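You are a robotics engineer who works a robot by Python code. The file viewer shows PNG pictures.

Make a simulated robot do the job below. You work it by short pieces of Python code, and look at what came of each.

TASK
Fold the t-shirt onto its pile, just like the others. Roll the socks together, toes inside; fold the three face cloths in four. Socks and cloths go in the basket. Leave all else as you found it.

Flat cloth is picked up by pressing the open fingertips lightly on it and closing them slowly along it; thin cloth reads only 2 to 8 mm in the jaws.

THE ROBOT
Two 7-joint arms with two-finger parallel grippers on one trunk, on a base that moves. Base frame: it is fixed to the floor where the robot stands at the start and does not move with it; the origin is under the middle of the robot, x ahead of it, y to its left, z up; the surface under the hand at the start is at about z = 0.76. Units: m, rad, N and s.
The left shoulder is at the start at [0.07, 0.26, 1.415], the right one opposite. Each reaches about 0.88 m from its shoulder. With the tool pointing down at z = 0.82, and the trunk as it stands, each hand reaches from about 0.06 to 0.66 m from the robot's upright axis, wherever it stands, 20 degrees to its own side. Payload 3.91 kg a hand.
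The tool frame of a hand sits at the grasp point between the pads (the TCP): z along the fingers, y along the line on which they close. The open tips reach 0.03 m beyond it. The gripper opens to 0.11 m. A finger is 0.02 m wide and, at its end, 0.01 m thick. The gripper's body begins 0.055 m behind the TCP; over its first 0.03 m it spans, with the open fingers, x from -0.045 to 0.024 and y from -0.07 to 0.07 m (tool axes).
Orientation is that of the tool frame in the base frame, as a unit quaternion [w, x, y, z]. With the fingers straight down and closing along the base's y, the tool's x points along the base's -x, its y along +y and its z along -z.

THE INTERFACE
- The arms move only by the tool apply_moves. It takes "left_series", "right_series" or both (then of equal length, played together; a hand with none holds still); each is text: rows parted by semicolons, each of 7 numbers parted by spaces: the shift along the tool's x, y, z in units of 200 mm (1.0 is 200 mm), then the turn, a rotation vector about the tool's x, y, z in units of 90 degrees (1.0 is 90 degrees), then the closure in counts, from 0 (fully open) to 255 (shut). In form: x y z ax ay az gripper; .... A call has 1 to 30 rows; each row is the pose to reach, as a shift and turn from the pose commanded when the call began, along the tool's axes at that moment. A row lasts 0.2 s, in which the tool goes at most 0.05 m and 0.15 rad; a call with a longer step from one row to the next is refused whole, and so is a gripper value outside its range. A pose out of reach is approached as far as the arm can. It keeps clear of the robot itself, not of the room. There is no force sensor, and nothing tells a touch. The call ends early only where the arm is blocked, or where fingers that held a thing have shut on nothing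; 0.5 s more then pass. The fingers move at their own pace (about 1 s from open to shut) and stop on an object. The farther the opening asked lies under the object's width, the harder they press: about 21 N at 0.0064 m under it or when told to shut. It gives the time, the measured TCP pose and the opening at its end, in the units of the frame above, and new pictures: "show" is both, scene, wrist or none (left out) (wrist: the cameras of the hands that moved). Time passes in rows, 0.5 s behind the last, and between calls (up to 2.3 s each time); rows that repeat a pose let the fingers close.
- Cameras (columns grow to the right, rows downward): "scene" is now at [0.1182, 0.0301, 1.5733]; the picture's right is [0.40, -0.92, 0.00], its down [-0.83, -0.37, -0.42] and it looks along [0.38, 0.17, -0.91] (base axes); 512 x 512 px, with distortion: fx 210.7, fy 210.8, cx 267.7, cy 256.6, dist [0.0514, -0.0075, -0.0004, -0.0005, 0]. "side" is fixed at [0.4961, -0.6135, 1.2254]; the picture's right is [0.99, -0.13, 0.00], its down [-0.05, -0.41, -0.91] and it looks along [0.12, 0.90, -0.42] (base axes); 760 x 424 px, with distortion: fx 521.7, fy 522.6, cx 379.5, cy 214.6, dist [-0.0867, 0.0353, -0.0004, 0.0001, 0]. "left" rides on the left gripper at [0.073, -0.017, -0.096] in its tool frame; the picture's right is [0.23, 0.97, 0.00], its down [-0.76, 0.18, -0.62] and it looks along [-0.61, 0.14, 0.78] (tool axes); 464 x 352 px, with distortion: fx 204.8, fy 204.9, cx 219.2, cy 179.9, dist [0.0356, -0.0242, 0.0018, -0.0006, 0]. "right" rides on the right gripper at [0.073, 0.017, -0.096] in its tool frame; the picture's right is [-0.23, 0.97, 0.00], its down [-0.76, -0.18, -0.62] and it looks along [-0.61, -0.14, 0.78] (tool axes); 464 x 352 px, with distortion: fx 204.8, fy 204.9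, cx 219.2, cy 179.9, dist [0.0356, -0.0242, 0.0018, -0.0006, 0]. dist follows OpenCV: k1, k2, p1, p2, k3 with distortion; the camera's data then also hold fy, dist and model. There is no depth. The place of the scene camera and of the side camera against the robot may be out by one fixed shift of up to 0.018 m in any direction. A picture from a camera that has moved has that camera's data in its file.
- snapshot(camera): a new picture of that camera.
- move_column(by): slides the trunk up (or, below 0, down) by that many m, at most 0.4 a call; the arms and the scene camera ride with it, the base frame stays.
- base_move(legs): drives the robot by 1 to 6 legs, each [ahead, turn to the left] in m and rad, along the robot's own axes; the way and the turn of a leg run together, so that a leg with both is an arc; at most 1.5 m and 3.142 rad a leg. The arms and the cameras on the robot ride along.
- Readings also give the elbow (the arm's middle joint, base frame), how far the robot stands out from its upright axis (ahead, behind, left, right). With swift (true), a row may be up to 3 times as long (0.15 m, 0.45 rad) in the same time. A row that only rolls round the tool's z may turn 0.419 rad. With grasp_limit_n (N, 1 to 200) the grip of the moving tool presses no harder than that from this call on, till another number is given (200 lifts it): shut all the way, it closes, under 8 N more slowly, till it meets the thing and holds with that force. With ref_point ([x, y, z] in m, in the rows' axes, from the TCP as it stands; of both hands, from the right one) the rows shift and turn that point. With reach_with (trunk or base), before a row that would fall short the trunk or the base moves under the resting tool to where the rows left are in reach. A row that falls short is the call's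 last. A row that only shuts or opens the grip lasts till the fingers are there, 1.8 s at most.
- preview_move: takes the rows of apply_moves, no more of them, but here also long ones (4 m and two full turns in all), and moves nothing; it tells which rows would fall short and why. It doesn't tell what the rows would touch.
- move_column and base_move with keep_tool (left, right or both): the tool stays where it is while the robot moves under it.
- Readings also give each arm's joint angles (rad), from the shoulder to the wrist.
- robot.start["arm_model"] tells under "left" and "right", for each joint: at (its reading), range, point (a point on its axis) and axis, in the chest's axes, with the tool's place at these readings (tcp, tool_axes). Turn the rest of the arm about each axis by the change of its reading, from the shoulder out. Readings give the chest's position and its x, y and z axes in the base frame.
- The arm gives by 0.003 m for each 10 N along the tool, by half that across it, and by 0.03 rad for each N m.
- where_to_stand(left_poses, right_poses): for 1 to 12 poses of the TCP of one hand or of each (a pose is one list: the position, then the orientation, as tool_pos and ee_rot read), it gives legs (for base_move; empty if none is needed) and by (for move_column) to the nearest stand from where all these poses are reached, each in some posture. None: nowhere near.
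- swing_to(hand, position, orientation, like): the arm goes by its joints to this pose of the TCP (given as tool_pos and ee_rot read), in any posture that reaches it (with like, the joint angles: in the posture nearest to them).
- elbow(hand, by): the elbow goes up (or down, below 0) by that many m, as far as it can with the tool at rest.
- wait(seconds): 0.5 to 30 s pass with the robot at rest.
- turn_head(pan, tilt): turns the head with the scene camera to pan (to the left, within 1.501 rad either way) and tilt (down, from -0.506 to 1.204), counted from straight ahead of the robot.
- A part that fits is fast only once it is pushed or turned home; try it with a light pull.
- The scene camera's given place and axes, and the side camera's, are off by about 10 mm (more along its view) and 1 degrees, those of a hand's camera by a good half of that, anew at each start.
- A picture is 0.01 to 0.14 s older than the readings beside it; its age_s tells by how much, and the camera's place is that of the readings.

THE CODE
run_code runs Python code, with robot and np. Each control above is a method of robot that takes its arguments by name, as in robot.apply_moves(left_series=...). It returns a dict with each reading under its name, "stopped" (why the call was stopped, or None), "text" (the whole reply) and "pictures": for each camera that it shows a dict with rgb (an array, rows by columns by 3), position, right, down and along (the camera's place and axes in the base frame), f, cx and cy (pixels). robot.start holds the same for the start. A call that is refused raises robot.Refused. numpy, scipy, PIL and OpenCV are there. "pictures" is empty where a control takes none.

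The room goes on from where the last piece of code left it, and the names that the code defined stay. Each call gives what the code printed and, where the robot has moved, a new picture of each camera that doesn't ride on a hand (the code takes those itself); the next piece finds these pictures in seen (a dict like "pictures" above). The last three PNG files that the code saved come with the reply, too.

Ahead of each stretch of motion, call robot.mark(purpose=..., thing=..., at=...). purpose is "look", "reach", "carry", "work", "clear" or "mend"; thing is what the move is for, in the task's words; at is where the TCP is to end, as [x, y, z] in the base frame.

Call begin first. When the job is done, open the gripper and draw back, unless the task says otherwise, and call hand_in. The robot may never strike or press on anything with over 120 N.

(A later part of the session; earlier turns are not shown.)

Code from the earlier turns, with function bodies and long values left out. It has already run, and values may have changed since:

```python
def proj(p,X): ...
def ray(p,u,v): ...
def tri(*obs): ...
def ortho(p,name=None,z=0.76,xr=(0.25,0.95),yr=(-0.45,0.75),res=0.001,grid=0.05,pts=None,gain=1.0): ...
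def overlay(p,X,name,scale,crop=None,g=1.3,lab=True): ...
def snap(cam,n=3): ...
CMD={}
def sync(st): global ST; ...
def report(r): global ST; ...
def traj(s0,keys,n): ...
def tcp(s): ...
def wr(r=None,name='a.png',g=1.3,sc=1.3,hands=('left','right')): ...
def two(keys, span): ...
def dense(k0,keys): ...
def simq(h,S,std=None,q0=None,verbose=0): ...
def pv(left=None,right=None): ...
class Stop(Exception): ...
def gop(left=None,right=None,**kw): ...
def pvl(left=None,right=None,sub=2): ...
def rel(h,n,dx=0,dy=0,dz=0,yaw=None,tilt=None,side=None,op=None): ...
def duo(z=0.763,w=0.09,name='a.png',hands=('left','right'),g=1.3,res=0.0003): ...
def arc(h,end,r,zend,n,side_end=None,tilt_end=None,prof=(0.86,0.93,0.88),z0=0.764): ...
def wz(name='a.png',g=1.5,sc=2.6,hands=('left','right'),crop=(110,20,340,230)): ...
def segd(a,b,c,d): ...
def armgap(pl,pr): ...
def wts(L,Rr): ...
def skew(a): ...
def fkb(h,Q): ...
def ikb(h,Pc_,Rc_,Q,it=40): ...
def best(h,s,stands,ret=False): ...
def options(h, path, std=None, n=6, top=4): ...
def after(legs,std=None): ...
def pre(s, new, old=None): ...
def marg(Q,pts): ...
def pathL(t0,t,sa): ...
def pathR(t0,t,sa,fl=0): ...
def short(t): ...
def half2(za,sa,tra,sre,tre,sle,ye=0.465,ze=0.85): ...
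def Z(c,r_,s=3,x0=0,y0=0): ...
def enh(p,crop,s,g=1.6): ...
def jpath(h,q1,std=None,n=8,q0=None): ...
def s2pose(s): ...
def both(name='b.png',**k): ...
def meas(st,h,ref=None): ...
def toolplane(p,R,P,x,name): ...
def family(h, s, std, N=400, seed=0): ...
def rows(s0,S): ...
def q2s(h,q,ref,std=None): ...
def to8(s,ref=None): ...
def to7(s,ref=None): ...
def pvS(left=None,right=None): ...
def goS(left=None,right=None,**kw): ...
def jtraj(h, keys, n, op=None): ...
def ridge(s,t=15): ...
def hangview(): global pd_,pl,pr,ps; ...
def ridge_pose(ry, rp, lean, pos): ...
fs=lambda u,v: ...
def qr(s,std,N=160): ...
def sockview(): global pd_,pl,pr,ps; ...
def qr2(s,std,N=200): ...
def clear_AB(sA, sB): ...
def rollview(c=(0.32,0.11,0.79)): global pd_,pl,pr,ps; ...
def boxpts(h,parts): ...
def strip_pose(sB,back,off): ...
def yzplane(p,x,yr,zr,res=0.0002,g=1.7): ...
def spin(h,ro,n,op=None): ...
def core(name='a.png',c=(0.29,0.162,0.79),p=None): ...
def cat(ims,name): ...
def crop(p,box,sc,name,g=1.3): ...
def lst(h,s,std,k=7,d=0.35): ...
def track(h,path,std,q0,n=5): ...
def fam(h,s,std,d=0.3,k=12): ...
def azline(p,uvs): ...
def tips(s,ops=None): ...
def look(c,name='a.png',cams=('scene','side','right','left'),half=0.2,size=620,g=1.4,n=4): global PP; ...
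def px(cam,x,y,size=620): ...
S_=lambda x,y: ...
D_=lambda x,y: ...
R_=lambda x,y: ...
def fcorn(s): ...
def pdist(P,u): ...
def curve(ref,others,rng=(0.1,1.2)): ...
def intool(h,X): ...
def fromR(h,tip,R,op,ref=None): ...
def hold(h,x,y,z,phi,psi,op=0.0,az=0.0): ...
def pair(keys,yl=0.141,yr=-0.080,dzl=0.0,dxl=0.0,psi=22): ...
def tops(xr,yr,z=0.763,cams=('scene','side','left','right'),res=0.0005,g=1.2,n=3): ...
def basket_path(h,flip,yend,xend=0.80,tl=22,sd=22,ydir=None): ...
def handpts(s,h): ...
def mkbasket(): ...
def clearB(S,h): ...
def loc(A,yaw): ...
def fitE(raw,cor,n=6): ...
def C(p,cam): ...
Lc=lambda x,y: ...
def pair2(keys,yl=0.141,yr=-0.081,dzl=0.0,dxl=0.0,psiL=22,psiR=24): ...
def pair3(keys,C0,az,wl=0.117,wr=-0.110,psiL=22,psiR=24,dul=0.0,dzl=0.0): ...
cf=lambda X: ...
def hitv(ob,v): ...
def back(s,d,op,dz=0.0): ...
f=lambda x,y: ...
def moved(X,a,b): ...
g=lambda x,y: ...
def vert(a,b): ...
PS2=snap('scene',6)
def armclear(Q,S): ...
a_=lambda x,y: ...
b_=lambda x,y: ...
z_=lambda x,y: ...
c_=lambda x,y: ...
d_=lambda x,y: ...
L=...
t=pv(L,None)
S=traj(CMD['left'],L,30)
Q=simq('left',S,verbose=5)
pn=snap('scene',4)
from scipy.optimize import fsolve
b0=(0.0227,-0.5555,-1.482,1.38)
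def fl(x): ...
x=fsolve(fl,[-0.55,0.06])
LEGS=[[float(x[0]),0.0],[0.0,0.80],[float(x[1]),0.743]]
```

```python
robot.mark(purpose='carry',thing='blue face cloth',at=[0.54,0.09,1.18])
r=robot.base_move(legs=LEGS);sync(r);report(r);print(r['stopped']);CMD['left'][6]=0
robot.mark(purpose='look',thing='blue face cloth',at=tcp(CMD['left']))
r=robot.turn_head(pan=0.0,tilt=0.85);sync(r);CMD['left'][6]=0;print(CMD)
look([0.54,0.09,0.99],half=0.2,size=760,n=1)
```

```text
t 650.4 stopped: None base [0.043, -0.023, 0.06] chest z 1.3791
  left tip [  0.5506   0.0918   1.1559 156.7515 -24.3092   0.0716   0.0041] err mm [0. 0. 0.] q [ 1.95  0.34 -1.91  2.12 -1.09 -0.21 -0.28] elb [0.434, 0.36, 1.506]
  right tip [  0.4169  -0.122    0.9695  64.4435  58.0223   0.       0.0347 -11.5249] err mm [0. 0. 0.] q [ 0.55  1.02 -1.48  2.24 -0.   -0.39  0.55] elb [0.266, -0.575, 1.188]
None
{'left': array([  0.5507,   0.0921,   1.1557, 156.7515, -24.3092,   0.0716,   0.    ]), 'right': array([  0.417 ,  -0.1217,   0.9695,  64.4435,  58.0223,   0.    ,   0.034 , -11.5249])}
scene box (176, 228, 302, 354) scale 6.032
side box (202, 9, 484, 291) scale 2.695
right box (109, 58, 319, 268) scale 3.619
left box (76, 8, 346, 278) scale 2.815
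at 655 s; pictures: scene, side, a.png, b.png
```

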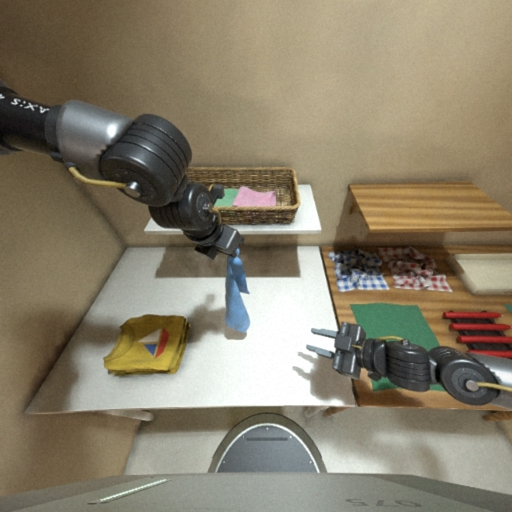

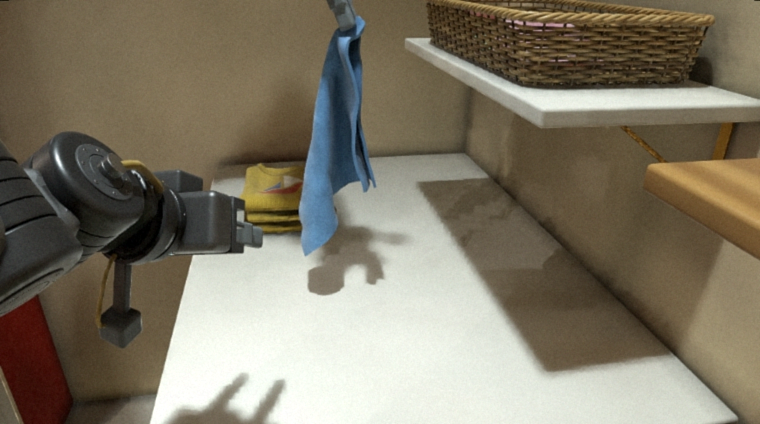

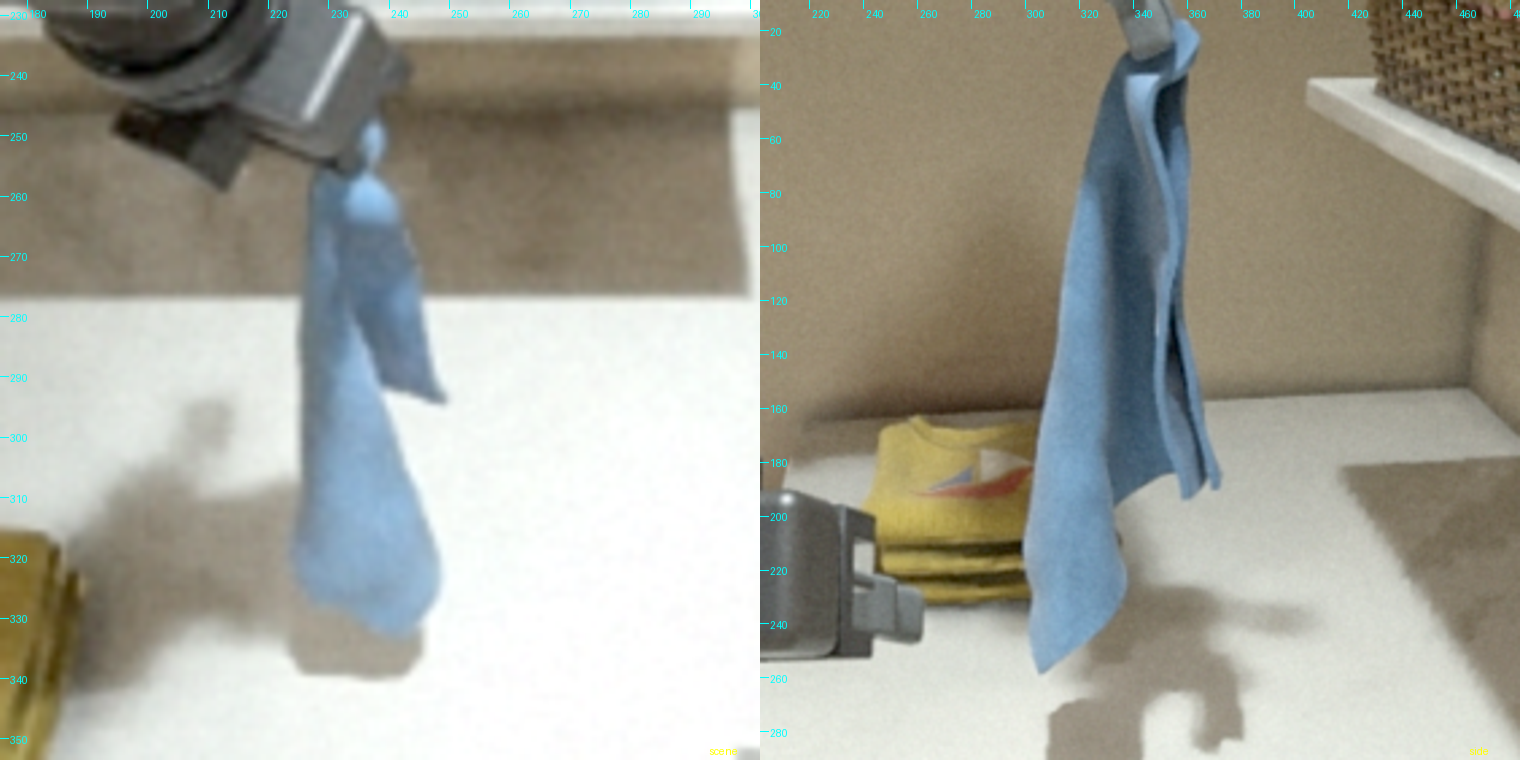

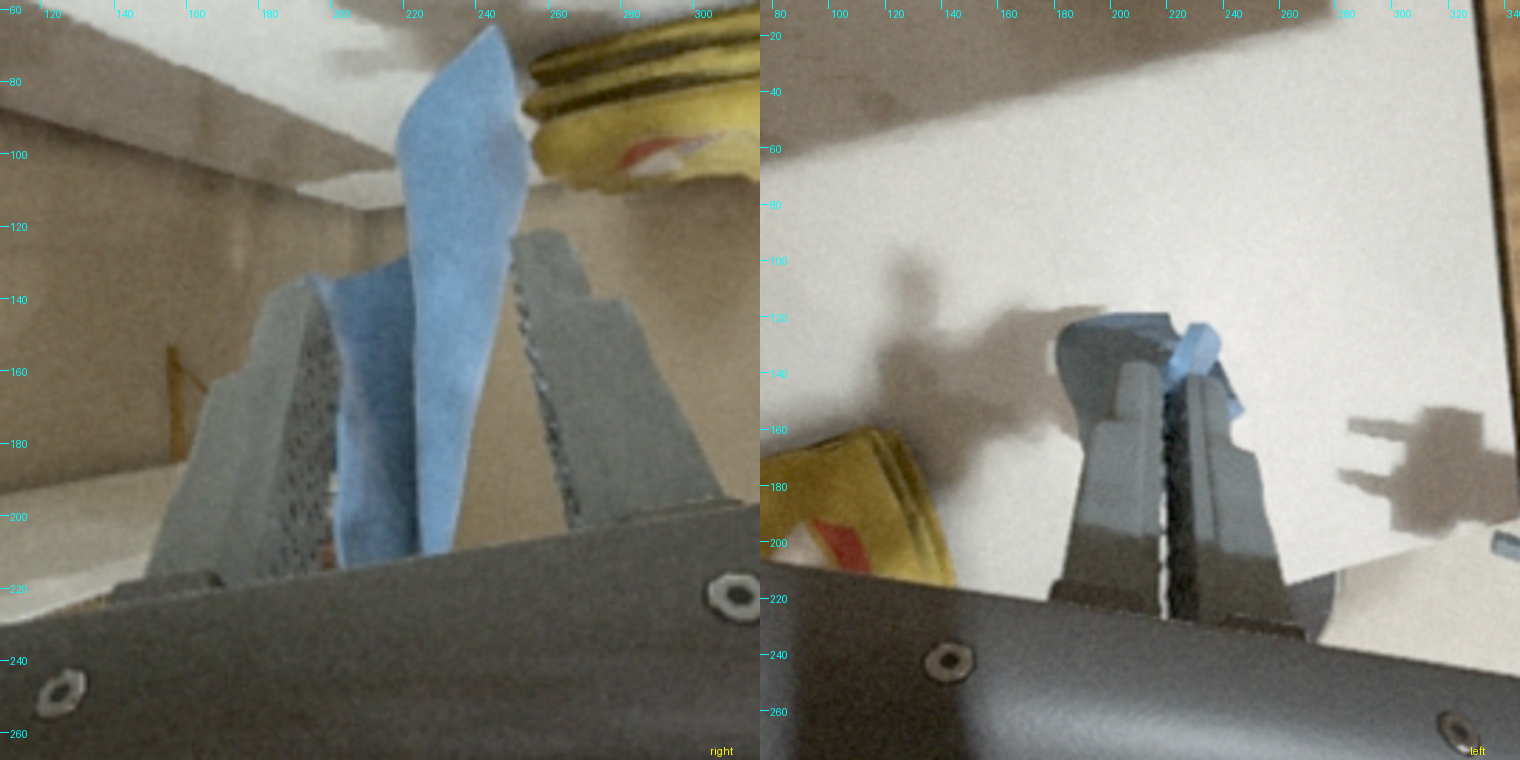

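```python
A,res=tri(S_(447,402),D_(1185,497),R_(303,274),Lc(1243,412));print('A',A,res)
B,res=tri(D_(1217,488),Lc(1170,314));print('B',B,res,proj(PP['scene'],B),proj(PP['right'],B))
O,res=tri(D_(1043,673),R_(492,26));print('bottom',O,res)
look([0.565,0.07,0.975],half=0.08,size=760,n=4)
```

```text
A [0.542  0.0427 0.95  ] [array([6., 4.]), array([-11.6,  -3.1]), array([7.5, 7.5]), array([ -9.6, -19.3])]
B [0.5741 0.0635 0.9402] [array([-1.7,  0. ]), array([-0.1, -1.5])] [[250.4927 291.0566]] [[190.6617 136.931 ]]
bottom [0.4785 0.084  0.8266] [array([-0.6, -1.8]), array([-0.8, -1.8])]
scene box (217, 257, 277, 317) scale 12.667
side box (305, 107, 419, 221) scale 6.667
right box (154, 113, 240, 199) scale 8.837
left box (168, 71, 272, 175) scale 7.308
at 660 s; pictures: a.png, b.png
```

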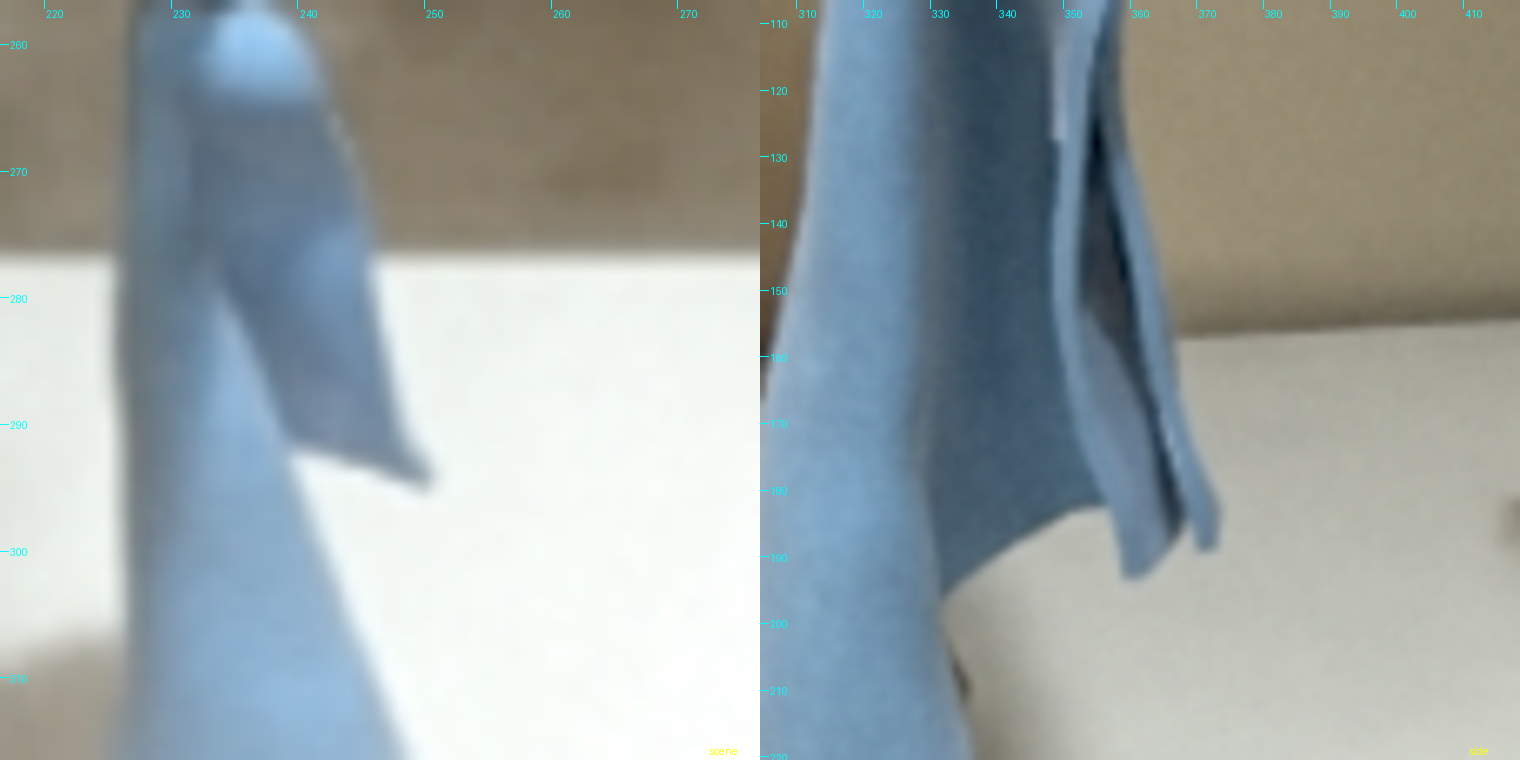

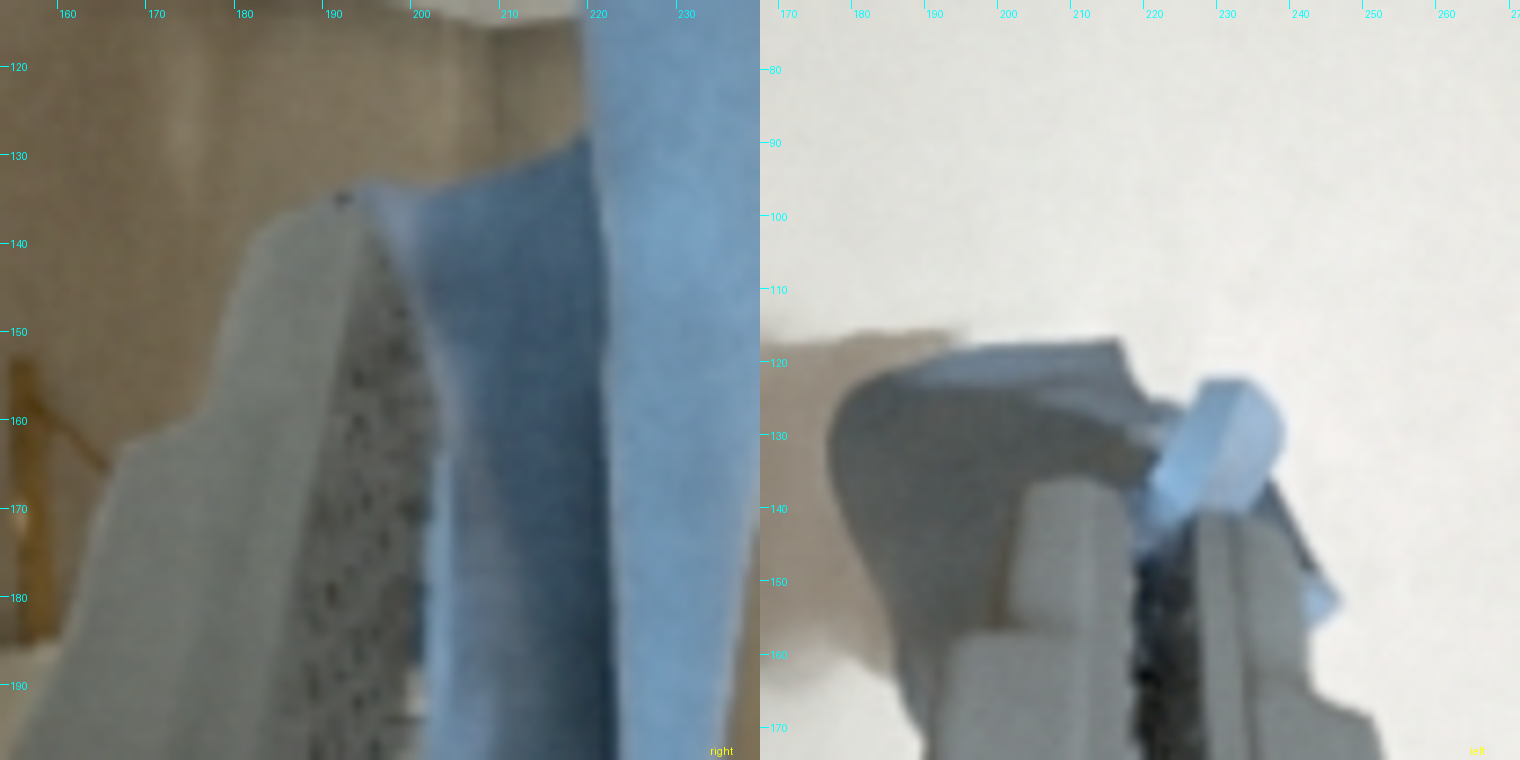

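```python
A,res=tri(S_(432,488),D_(1130,578),R_(362,183));print('A',A,res, 'sd',tri(S_(432,488),D_(1130,578))[0])
B,res=tri(D_(1207,550),Lc(1120,340));print('B',B,res,proj(PP['scene'],B),proj(PP['right'],B))
sA_=[S_(432,488),S_(412,445),S_(392,370),S_(378,270),S_(358,170),S_(335,100),S_(318,50)]
print('A upper');EA=curve([D_(1118,520),D_(1095,450),D_(1072,370),D_(1062,270),D_(1070,160),D_(1085,50)],[sA_])
print('A lower');EA2=curve([S_(385,470),S_(340,462),S_(295,456)],[[D_(1130,578),D_(1165,555),D_(1180,530),D_(1150,512),D_(1100,507),D_(1060,515),D_(1000,555),D_(945,597)]])
print('B lower');EB2=curve([Lc(1050,342),Lc(980,346),Lc(910,366)],[[D_(1207,550),D_(1195,525),D_(1150,505),D_(1080,500),D_(1000,540),D_(945,590)]])
cat([overlay(snap('side',5),None,None,10,(320,0,385,70),1.4),overlay(snap('left',5),None,None,10,(185,105,260,175),1.4)],'a.png')
```

```text
A [0.5619 0.0613 0.9353] [array([ 0.2, -0.1]), array([1. , 0.6]), array([1.1, 0.4])] sd [0.5608 0.0618 0.9362]
B [0.5771 0.0701 0.9382] [array([-0.5,  0. ]), array([-0.1, -0.5])] [[248.6764 290.5188]] [[191.3167 136.2372]]
A upper
   [0.5583 0.0626 0.949 ] res mm 0.1
   [0.5538 0.0632 0.9647] res mm 0.1
   [0.5493 0.0632 0.9825] res mm 0.2
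   [0.5477 0.0642 1.0037] res mm 0.2
   [0.5499 0.0657 1.0263] res mm 0.1
   [0.5533 0.0664 1.0485] res mm 0.0
A lower
   [0.5595 0.0734 0.9472] res mm 0.0
   [0.5712 0.0884 0.9307] res mm 0.0
   [0.5704 0.1002 0.9341] res mm 0.1
B lower
   [0.5791 0.0857 0.9328] res mm 0.0
   [0.5816 0.1018 0.925 ] res mm 0.2
   [0.5804 0.1189 0.9244] res mm 0.2
at 660 s; pictures: a.png
```

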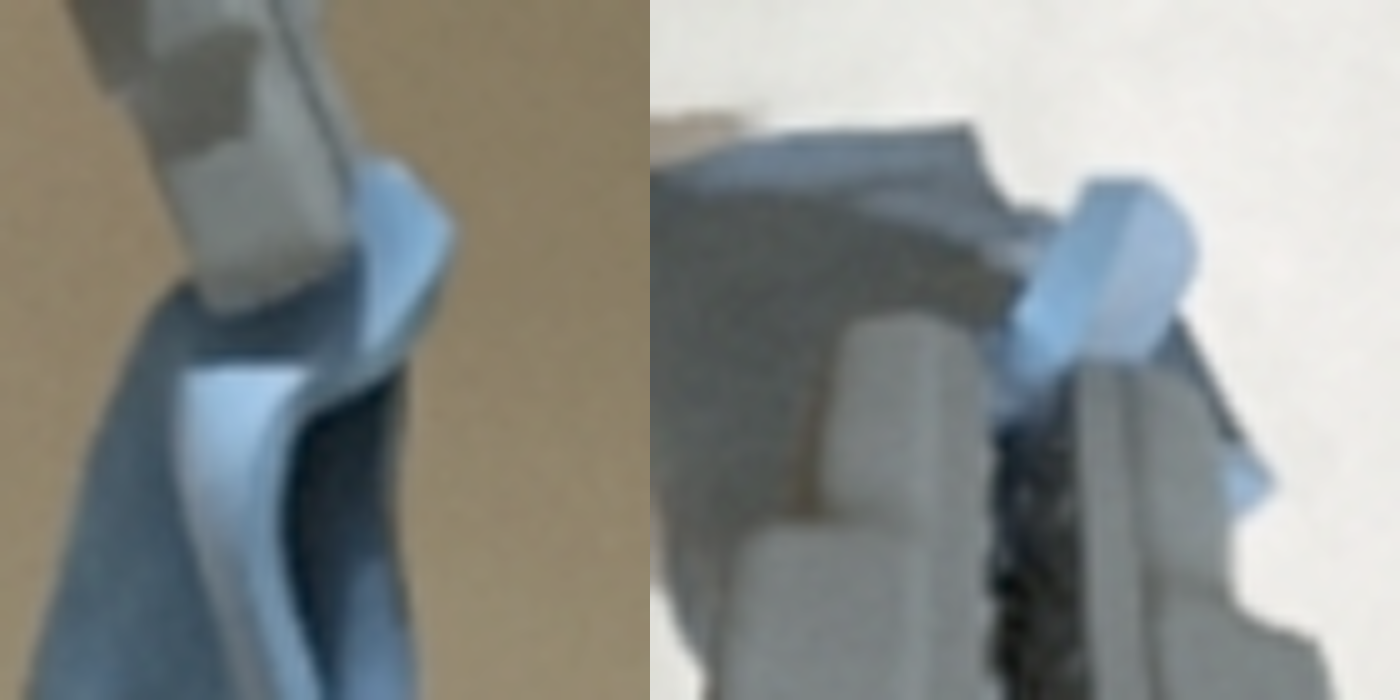

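```python
W,Wi=loc(A,66);o=(66,92,0,0.024,0);print(Wi(B))
R1=[(10,*W(-0.018,-0.005,0.940),*o)]
print(pv(None,R1));S=traj(CMD['right'],R1,10);Q=simq('right',S,verbose=5);print(min(clear_AB(s,CMD['left']) for s in S),min(handpts(s,'right')[:,2].min() for s in S))
robot.mark(purpose='reach',thing='blue face cloth',at=tcp([*W(0.014,-0.005,0.940),*o]))
r=gop(None,R1)
look(A,half=0.055,size=760,n=2,cams=('scene','side','right','left'))
```

```text
[0.0142 0.0104 0.9382]
every row is in reach
r 5 [ 0.51  0.73 -1.43  1.87  0.15 -0.05  0.57] 0.0 elb [ 0.29 -0.5   1.12] wr [ 0.4  -0.23  1.01]
r 10 [ 0.5   0.41 -1.36  1.38  0.25  0.37  0.67] 0.0 elb [ 0.31 -0.39  1.07] wr [ 0.46 -0.15  0.93]
0.23870374619055112 0.8398229469278108
t 661.9 stopped: None base [0.043, -0.023, 0.06] chest z 1.3793
  left tip [  0.5509   0.0924   1.1556 156.6311 -24.3044   0.0457   0.0041] err mm [ 0.2  0.3 -0.1] q [ 1.95  0.34 -1.91  2.12 -1.09 -0.21 -0.28] elb [0.434, 0.36, 1.506]
  right tip [ 0.5503  0.0471  0.9403 66.2788 91.9329  0.      0.0246 -0.0039] err mm [0.3 0.2 0.3] q [ 0.5   0.41 -1.36  1.38  0.24  0.37  0.66] elb [0.311, -0.39, 1.066]
scene box (220, 265, 280, 325) scale 12.667
side box (321, 154, 399, 232) scale 9.744
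right box (145, 53, 291, 199) scale 5.205
left box (191, 92, 255, 156) scale 11.875
at 662 s; pictures: scene, side, a.png, b.png
```

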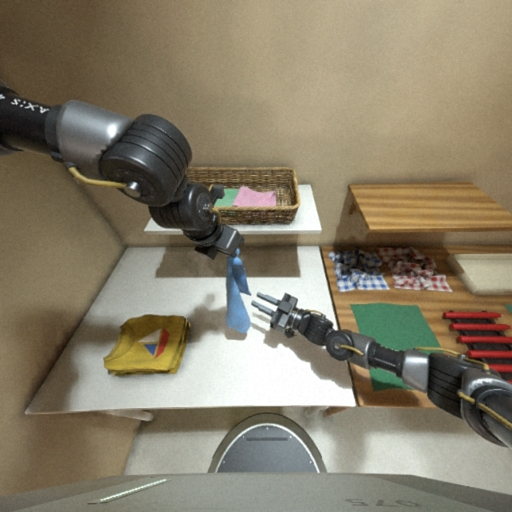

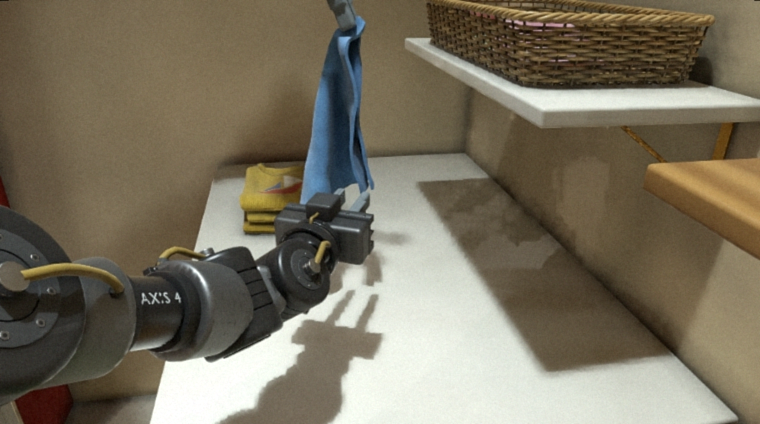

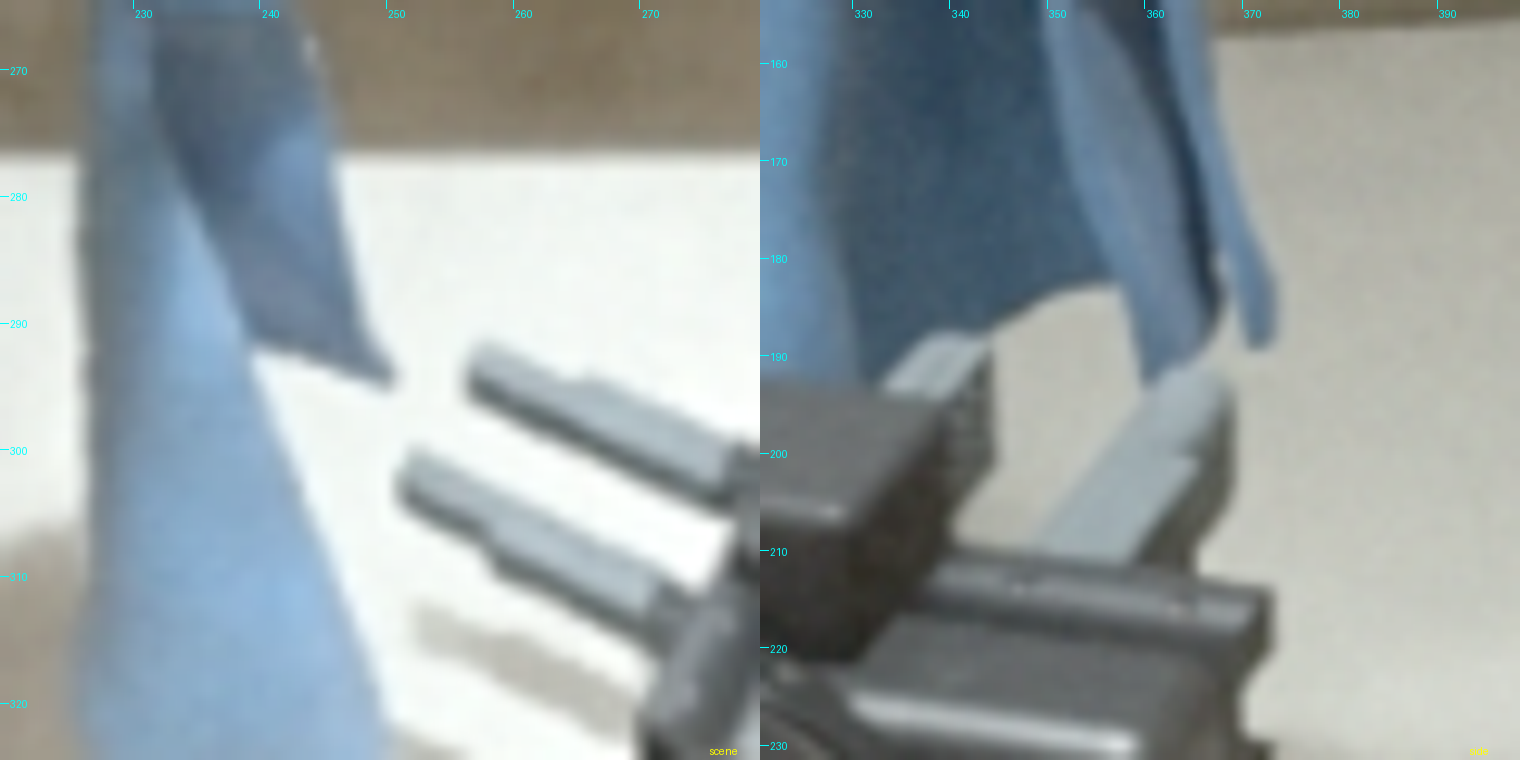

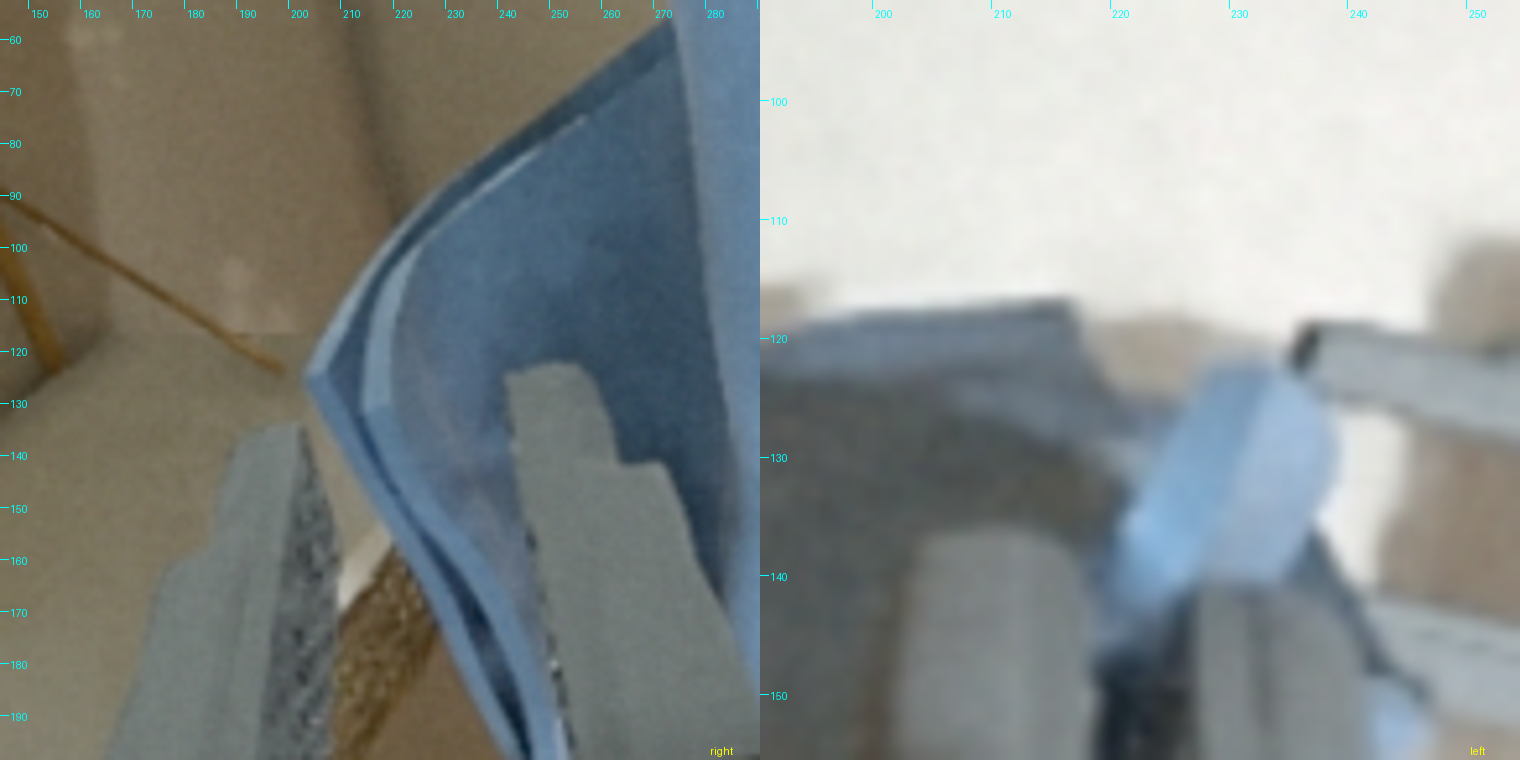

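```python
A2,res=tri(S_(392,385),R_(376,410),D_(1152,388));print('A',A2,res,intool('right',A2),'sr',intool('right',tri(S_(392,385),R_(376,410))[0]))
B2,res=tri(D_(1258,348),R_(316,375),Lc(1075,302));print('B',B2,res,intool('right',B2),'rl',intool('right',tri(R_(316,375),Lc(1075,302))[0]))
Eb=curve([R_(350,450),R_(400,530),R_(460,630)],[[D_(1258,348),D_(1258,300),D_(1230,240),D_(1200,130),D_(1185,20)]]);print([intool('right',x) for x in Eb])
Ea=curve([R_(400,470),R_(450,540),R_(510,640)],[[S_(392,385),S_(368,320),S_(350,240),S_(335,150),S_(315,50)]]);print([intool('right',x) for x in Ea])
```

```text
A [0.5621 0.0612 0.937 ] [array([ 0.5, -0.2]), array([ 1.8, -2.1]), array([ 0.4, -0.6])] [ 0.0036 -0.0052  0.0178] sr [ 0.0028 -0.0054  0.0184]
B [0.5775 0.0699 0.9377] [array([-0.3,  0.2]), array([0.8, 0.1]), array([-0. , -0.6])] [ 0.0035 -0.0158  0.0321] rl [ 0.004  -0.0156  0.0316]
   [0.5758 0.0694 0.9507] res mm 0.0
   [0.5709 0.0699 0.9666] res mm 0.1
   [0.565  0.0712 0.9893] res mm 3.0
[array([-0.0096, -0.0144,  0.0314]), array([-0.0255, -0.0098,  0.0305]), array([-0.0483, -0.0038,  0.03  ])]
   [0.5661 0.0669 0.9526] res mm 0.1
   [0.5595 0.0655 0.9648] res mm 0.0
   [0.5523 0.0647 0.9847] res mm 0.1
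[array([-0.0118, -0.0066,  0.0252]), array([-0.0241, -0.0011,  0.0217]), array([-0.044 ,  0.0051,  0.0187])]
at 662 s; pictures: none, as the robot has not moved
```

```python
R2=[(3,*W(0.007,-0.0065,0.941),*o),(5,*W(0.012,-0.0115,0.941),*o),(8,*W(0.025,-0.012,0.941),*o)]
r=gop(None,R2)
look(A,half=0.055,size=760,n=2,cams=('scene','side','right','left'))
```

```text
t 664.0 stopped: None base [0.043, -0.023, 0.06] chest z 1.3793
  left tip [  0.5506   0.0921   1.1558 156.7515 -24.3092   0.0716   0.0041] err mm [-0.1  0.   0.1] q [ 1.95  0.34 -1.91  2.12 -1.09 -0.21 -0.28] elb [0.434, 0.36, 1.506]
  right tip [ 0.5608  0.0885  0.9407 66.167  91.8205  0.      0.0246 -0.0257] err mm [-0.3 -0.5 -0.3] q [ 0.52  0.31 -1.35  1.3   0.22  0.35  0.65] elb [0.322, -0.352, 1.061]
scene box (220, 264, 280, 324) scale 12.667
side box (321, 154, 399, 232) scale 9.744
right box (113, 67, 299, 253) scale 4.086
left box (191, 92, 255, 156) scale 11.875
at 664 s; pictures: scene, side, a.png, b.png
```

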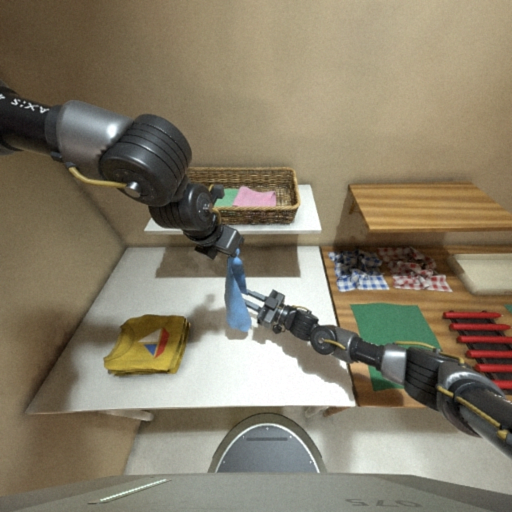

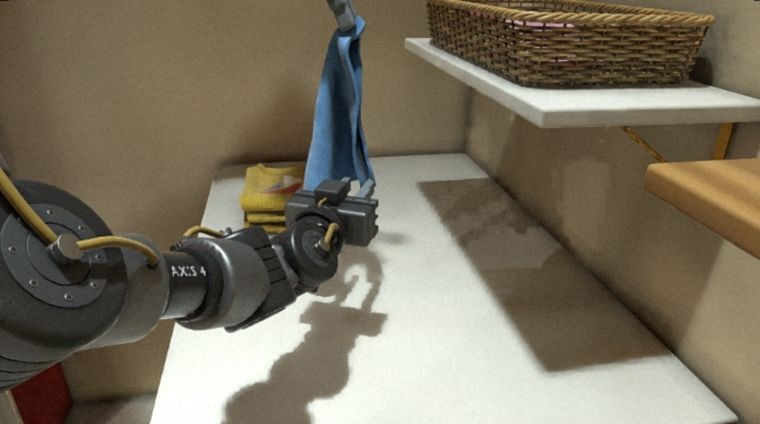

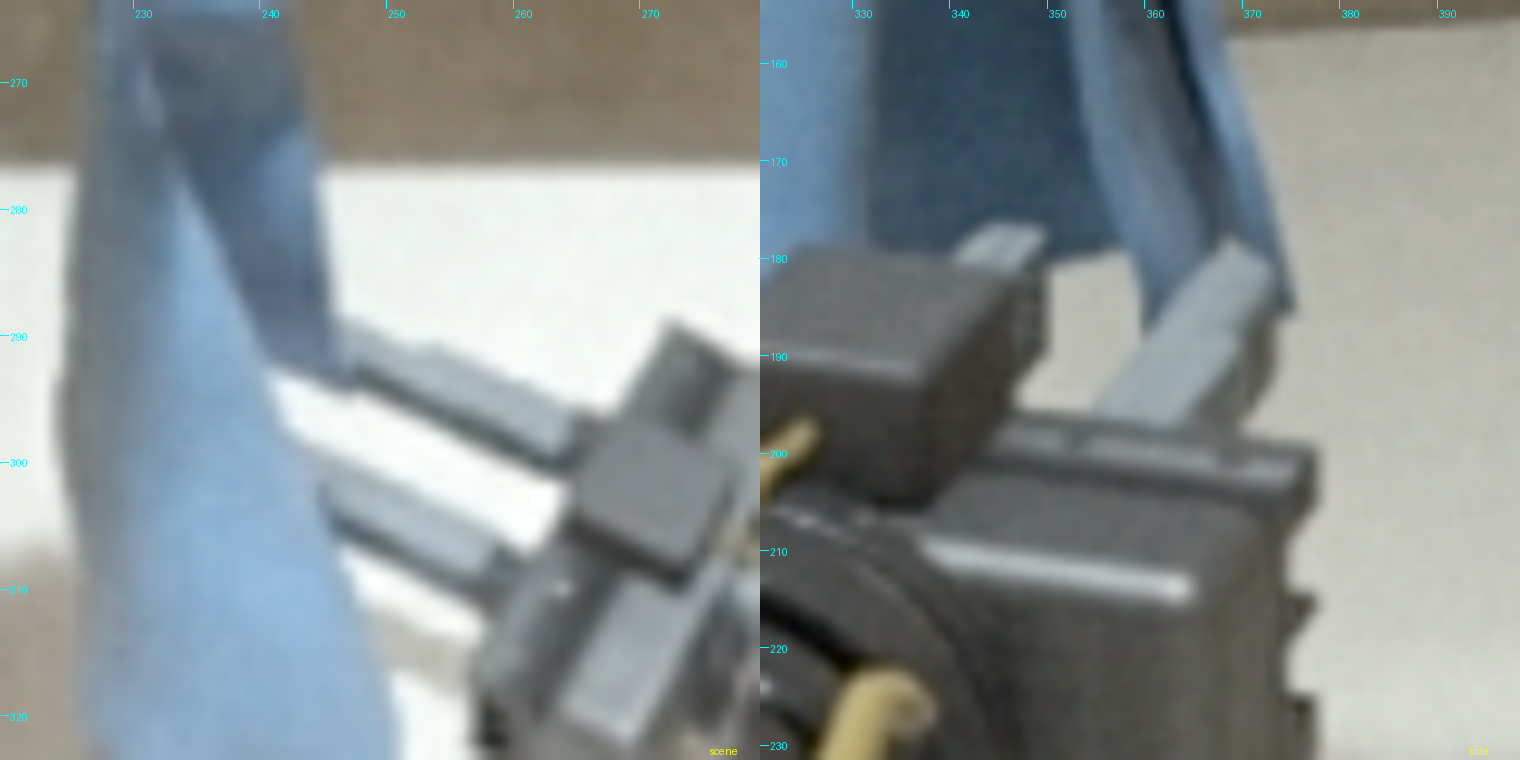

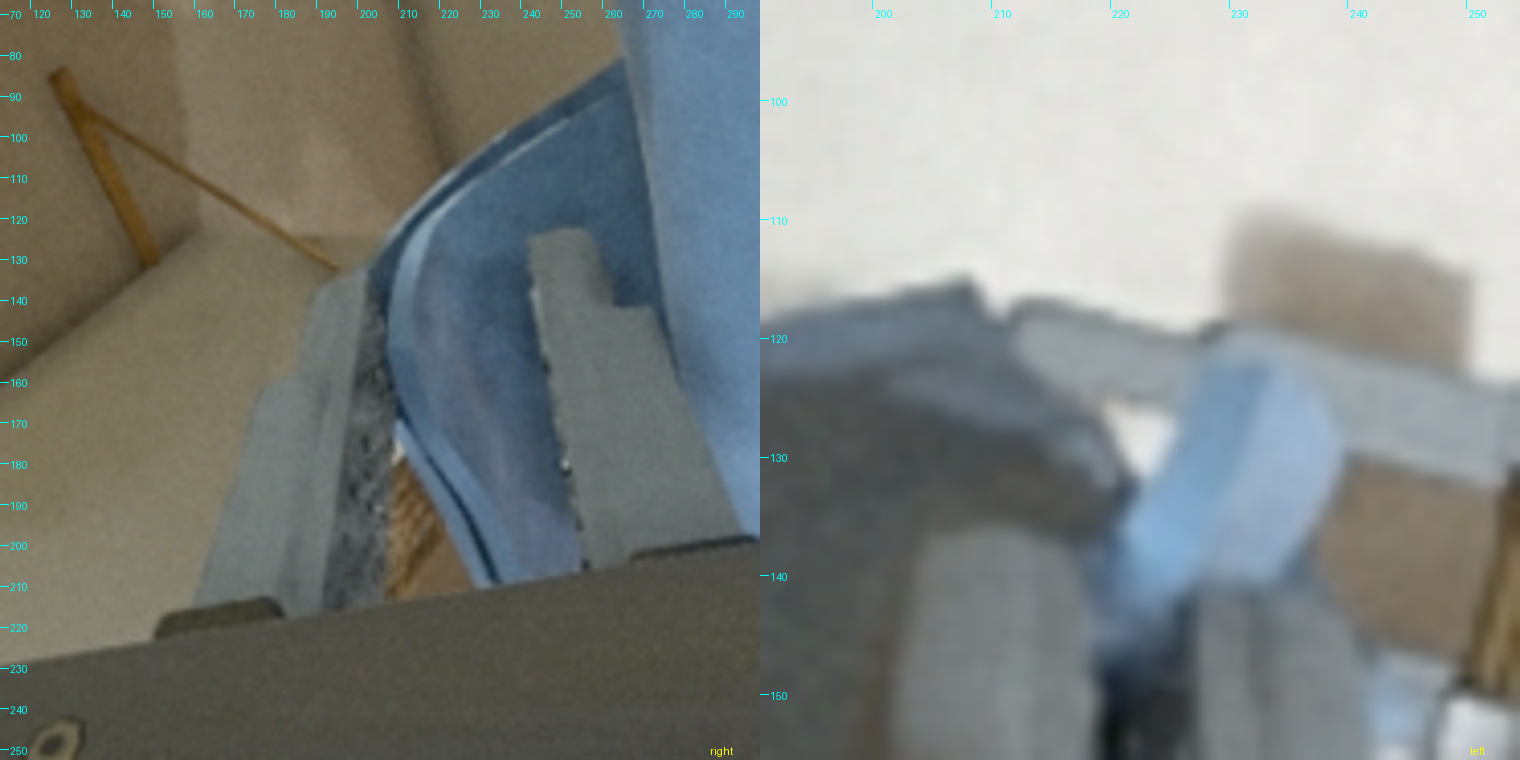

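```python
A2,res=tri(S_(345,385),R_(402,355));print('A',res,intool('right',A2))
p=PP['right'];pt,Rt=s2pose(CMD['right']);tip=pt+0.03*Rt[:,2]
for q in((402,355),(412,400),(440,450),(400,290)):
    d=ray(*R_(*q));o_=np.array(p['position'])
    print(q,[intool('right',o_+d*(((tip+Rt[:,1]*yy)-o_)@Rt[:,1])/(d@Rt[:,1])) for yy in(-0.0105,-0.009)])
```

```text
A [array([ 0.3, -0.3]), array([ 1.7, -1.3])] [ 0.0022 -0.0092 -0.012 ]
(402, 355) [array([ 0.0017, -0.0105, -0.0123]), array([ 0.0062, -0.009 , -0.0202])]
(412, 400) [array([-0.005 , -0.0105, -0.0153]), array([-0.   , -0.009, -0.023])]
(440, 450) [array([-0.0245, -0.0105, -0.0035]), array([-0.0182, -0.009 , -0.0121])]
(400, 290) [array([ 0.0053, -0.0105,  0.0032]), array([ 0.0096, -0.009 , -0.0058])]
at 664 s; pictures: none, as the robot has not moved
```

```python
S=np.array([[*W(0.025+0.0004*i,-0.012+0.0021*min(i,5),0.941),66,92,0,max(0,0.024-0.0048*i),0] for i in range(1,8)])
r=goS(None,S);wz(hands=('right',),sc=4)
```

```text
t 665.5 stopped: None base [0.043, -0.023, 0.06] chest z 1.3793
  left tip [  0.5507   0.0922   1.1557 156.7515 -24.3092   0.0716   0.0041] err mm [0.  0.1 0. ] q [ 1.95  0.34 -1.91  2.12 -1.09 -0.21 -0.28] elb [0.434, 0.36, 1.506]
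  right tip [ 0.5721  0.0866  0.9414 66.1648 91.9089  0.      0.0041  0.1101] err mm [ 0.3 -0.7  0.4] q [ 0.53  0.3  -1.34  1.26  0.21  0.37  0.67] elb [0.327, -0.349, 1.064]
at 666 s; pictures: scene, side, a.png
```

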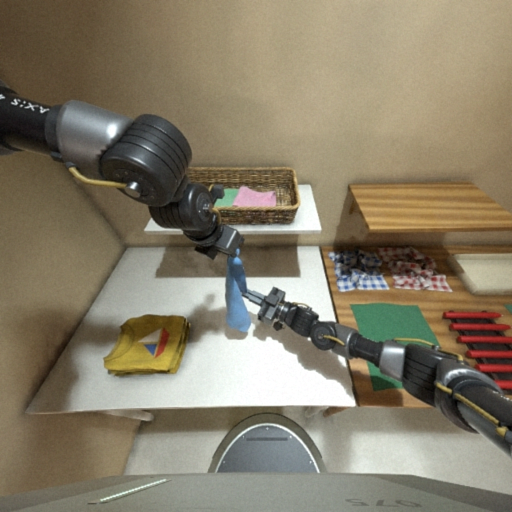

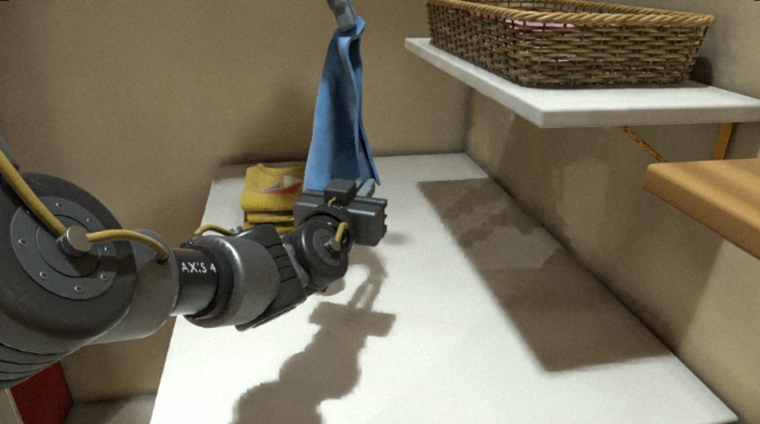

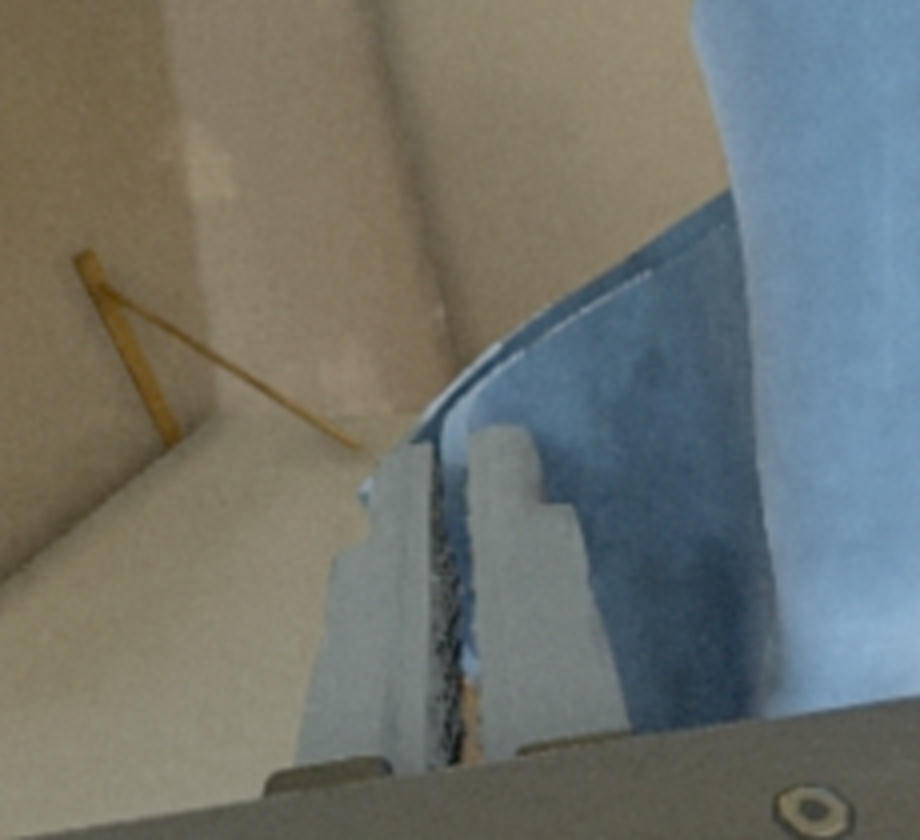

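```python
CMD['left']=to8(CMD['left'],[0,0,0,-23,24,0,0,180]);CMD['left'][6]=0;print(CMD['left'])
sL=hold('left',0.527,0.134,1.045,46,22);sR=hold('right',0.530,-0.072,1.045,46,25);print(sL,sR)
L=[(9,0.545,0.112,1.125,-27,38,0,0,122),(18,*sL)]
Rr=[(4,0.555,0.04,0.953,62,85,0,0,-8),(9,0.535,-0.022,0.98,52,70,0,0,-32),(18,*sR)]
print(pv(L,Rr));SL=traj(CMD['left'],L,18);SR=traj(CMD['right'],Rr,18)
simq('left',SL,verbose=6);simq('right',SR,verbose=6)
print(np.round(np.linalg.norm(SL[:,:3]-SR[:,:3],axis=1),3));print(min(clear_AB(a,b) for a,b in zip(SR,SL)))
```

```text
[  0.5507   0.0921   1.1557 -23.4224  24.3093   0.       0.     179.8414]
[  0.527    0.134    1.045  -29.3213  49.9036   0.       0.      70.1122] [  0.53    -0.072    1.045   32.9531  50.9813   0.       0.     -67.7988]
every row is in reach
l 6 [ 1.87  0.43 -1.92  2.24 -1.05 -0.47  0.3 ] 0.0 elb [0.43 0.39 1.47] wr [0.44 0.16 1.32]
l 12 [ 1.66  0.58 -1.93  2.32 -0.89 -0.81  0.76] 0.0 elb [0.42 0.44 1.4 ] wr [0.41 0.19 1.26]
l 18 [ 1.24  0.8  -1.8   2.3  -0.34 -0.98  0.51] 0.0 elb [0.35 0.51 1.28] wr [0.38 0.22 1.19]
r 6 [ 0.54  0.56 -1.41  1.73  0.24 -0.1   0.4 ] 0.0 elb [ 0.32 -0.44  1.09] wr [ 0.43 -0.17  1.  ]
r 12 [ 0.65  0.69 -1.45  2.13  0.18 -0.78  0.03] 0.0 elb [ 0.33 -0.48  1.13] wr [ 0.39 -0.18  1.11]
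r 18 [ 1.11  0.62 -1.61  2.3  -0.67 -1.19  0.81] 0.0 elb [ 0.43 -0.46  1.23] wr [ 0.39 -0.17  1.18]
[0.214 0.21  0.206 0.203 0.201 0.199 0.198 0.198 0.198 0.196 0.193 0.191 0.191 0.193 0.196 0.201 0.204 0.206]
0.17821433889856514
at 666 s; pictures: scene, side
```

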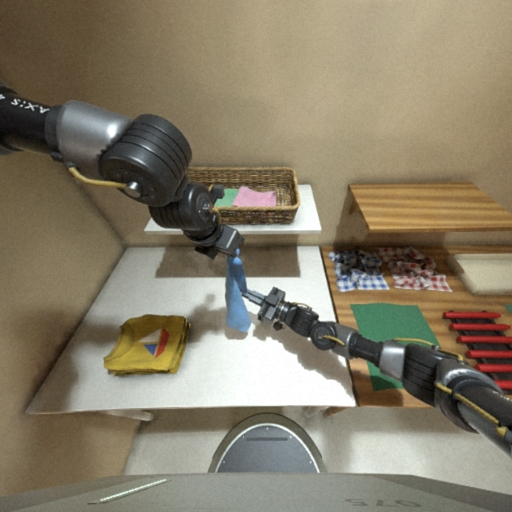

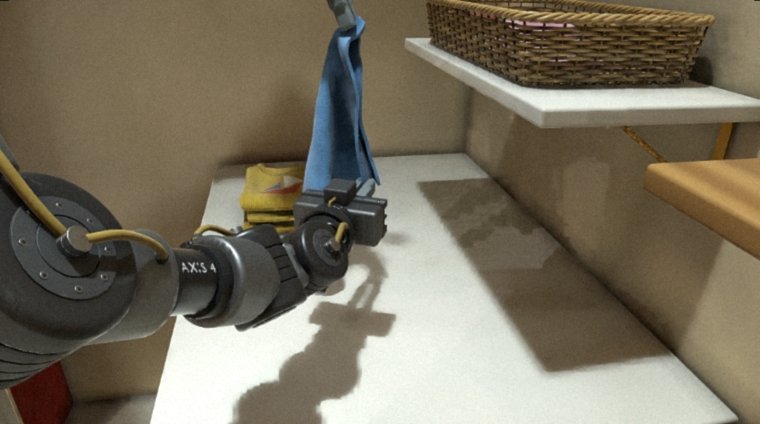

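```python
robot.mark(purpose='work',thing='blue face cloth',at=tcp(sR))
r=gop(L,Rr)
look([0.54,0.03,0.92],half=0.2,size=760,n=1)
```

```text
t 669.7 stopped: None base [0.043, -0.023, 0.06] chest z 1.3787
  left tip [  0.5271   0.1338   1.0452 -29.3701  49.7541   0.       0.0039  70.2908] err mm [ 0.1 -0.2  0.2] q [ 1.23  0.8  -1.78  2.3  -0.36 -0.98  0.51] elb [0.346, 0.508, 1.277]
  right tip [  0.5301  -0.0725   1.0459  33.0505  51.3884   0.       0.0037 -67.664 ] err mm [ 0.1 -0.5  0.9] q [ 1.1   0.63 -1.6   2.3  -0.64 -1.19  0.78] elb [0.427, -0.459, 1.232]
scene box (200, 244, 318, 362) scale 6.441
side box (201, 67, 493, 359) scale 2.603
right box (140, -38, 452, 274) scale 2.436
left box (-5, -26, 301, 280) scale 2.484
at 672 s; pictures: scene, side, a.png, b.png
```

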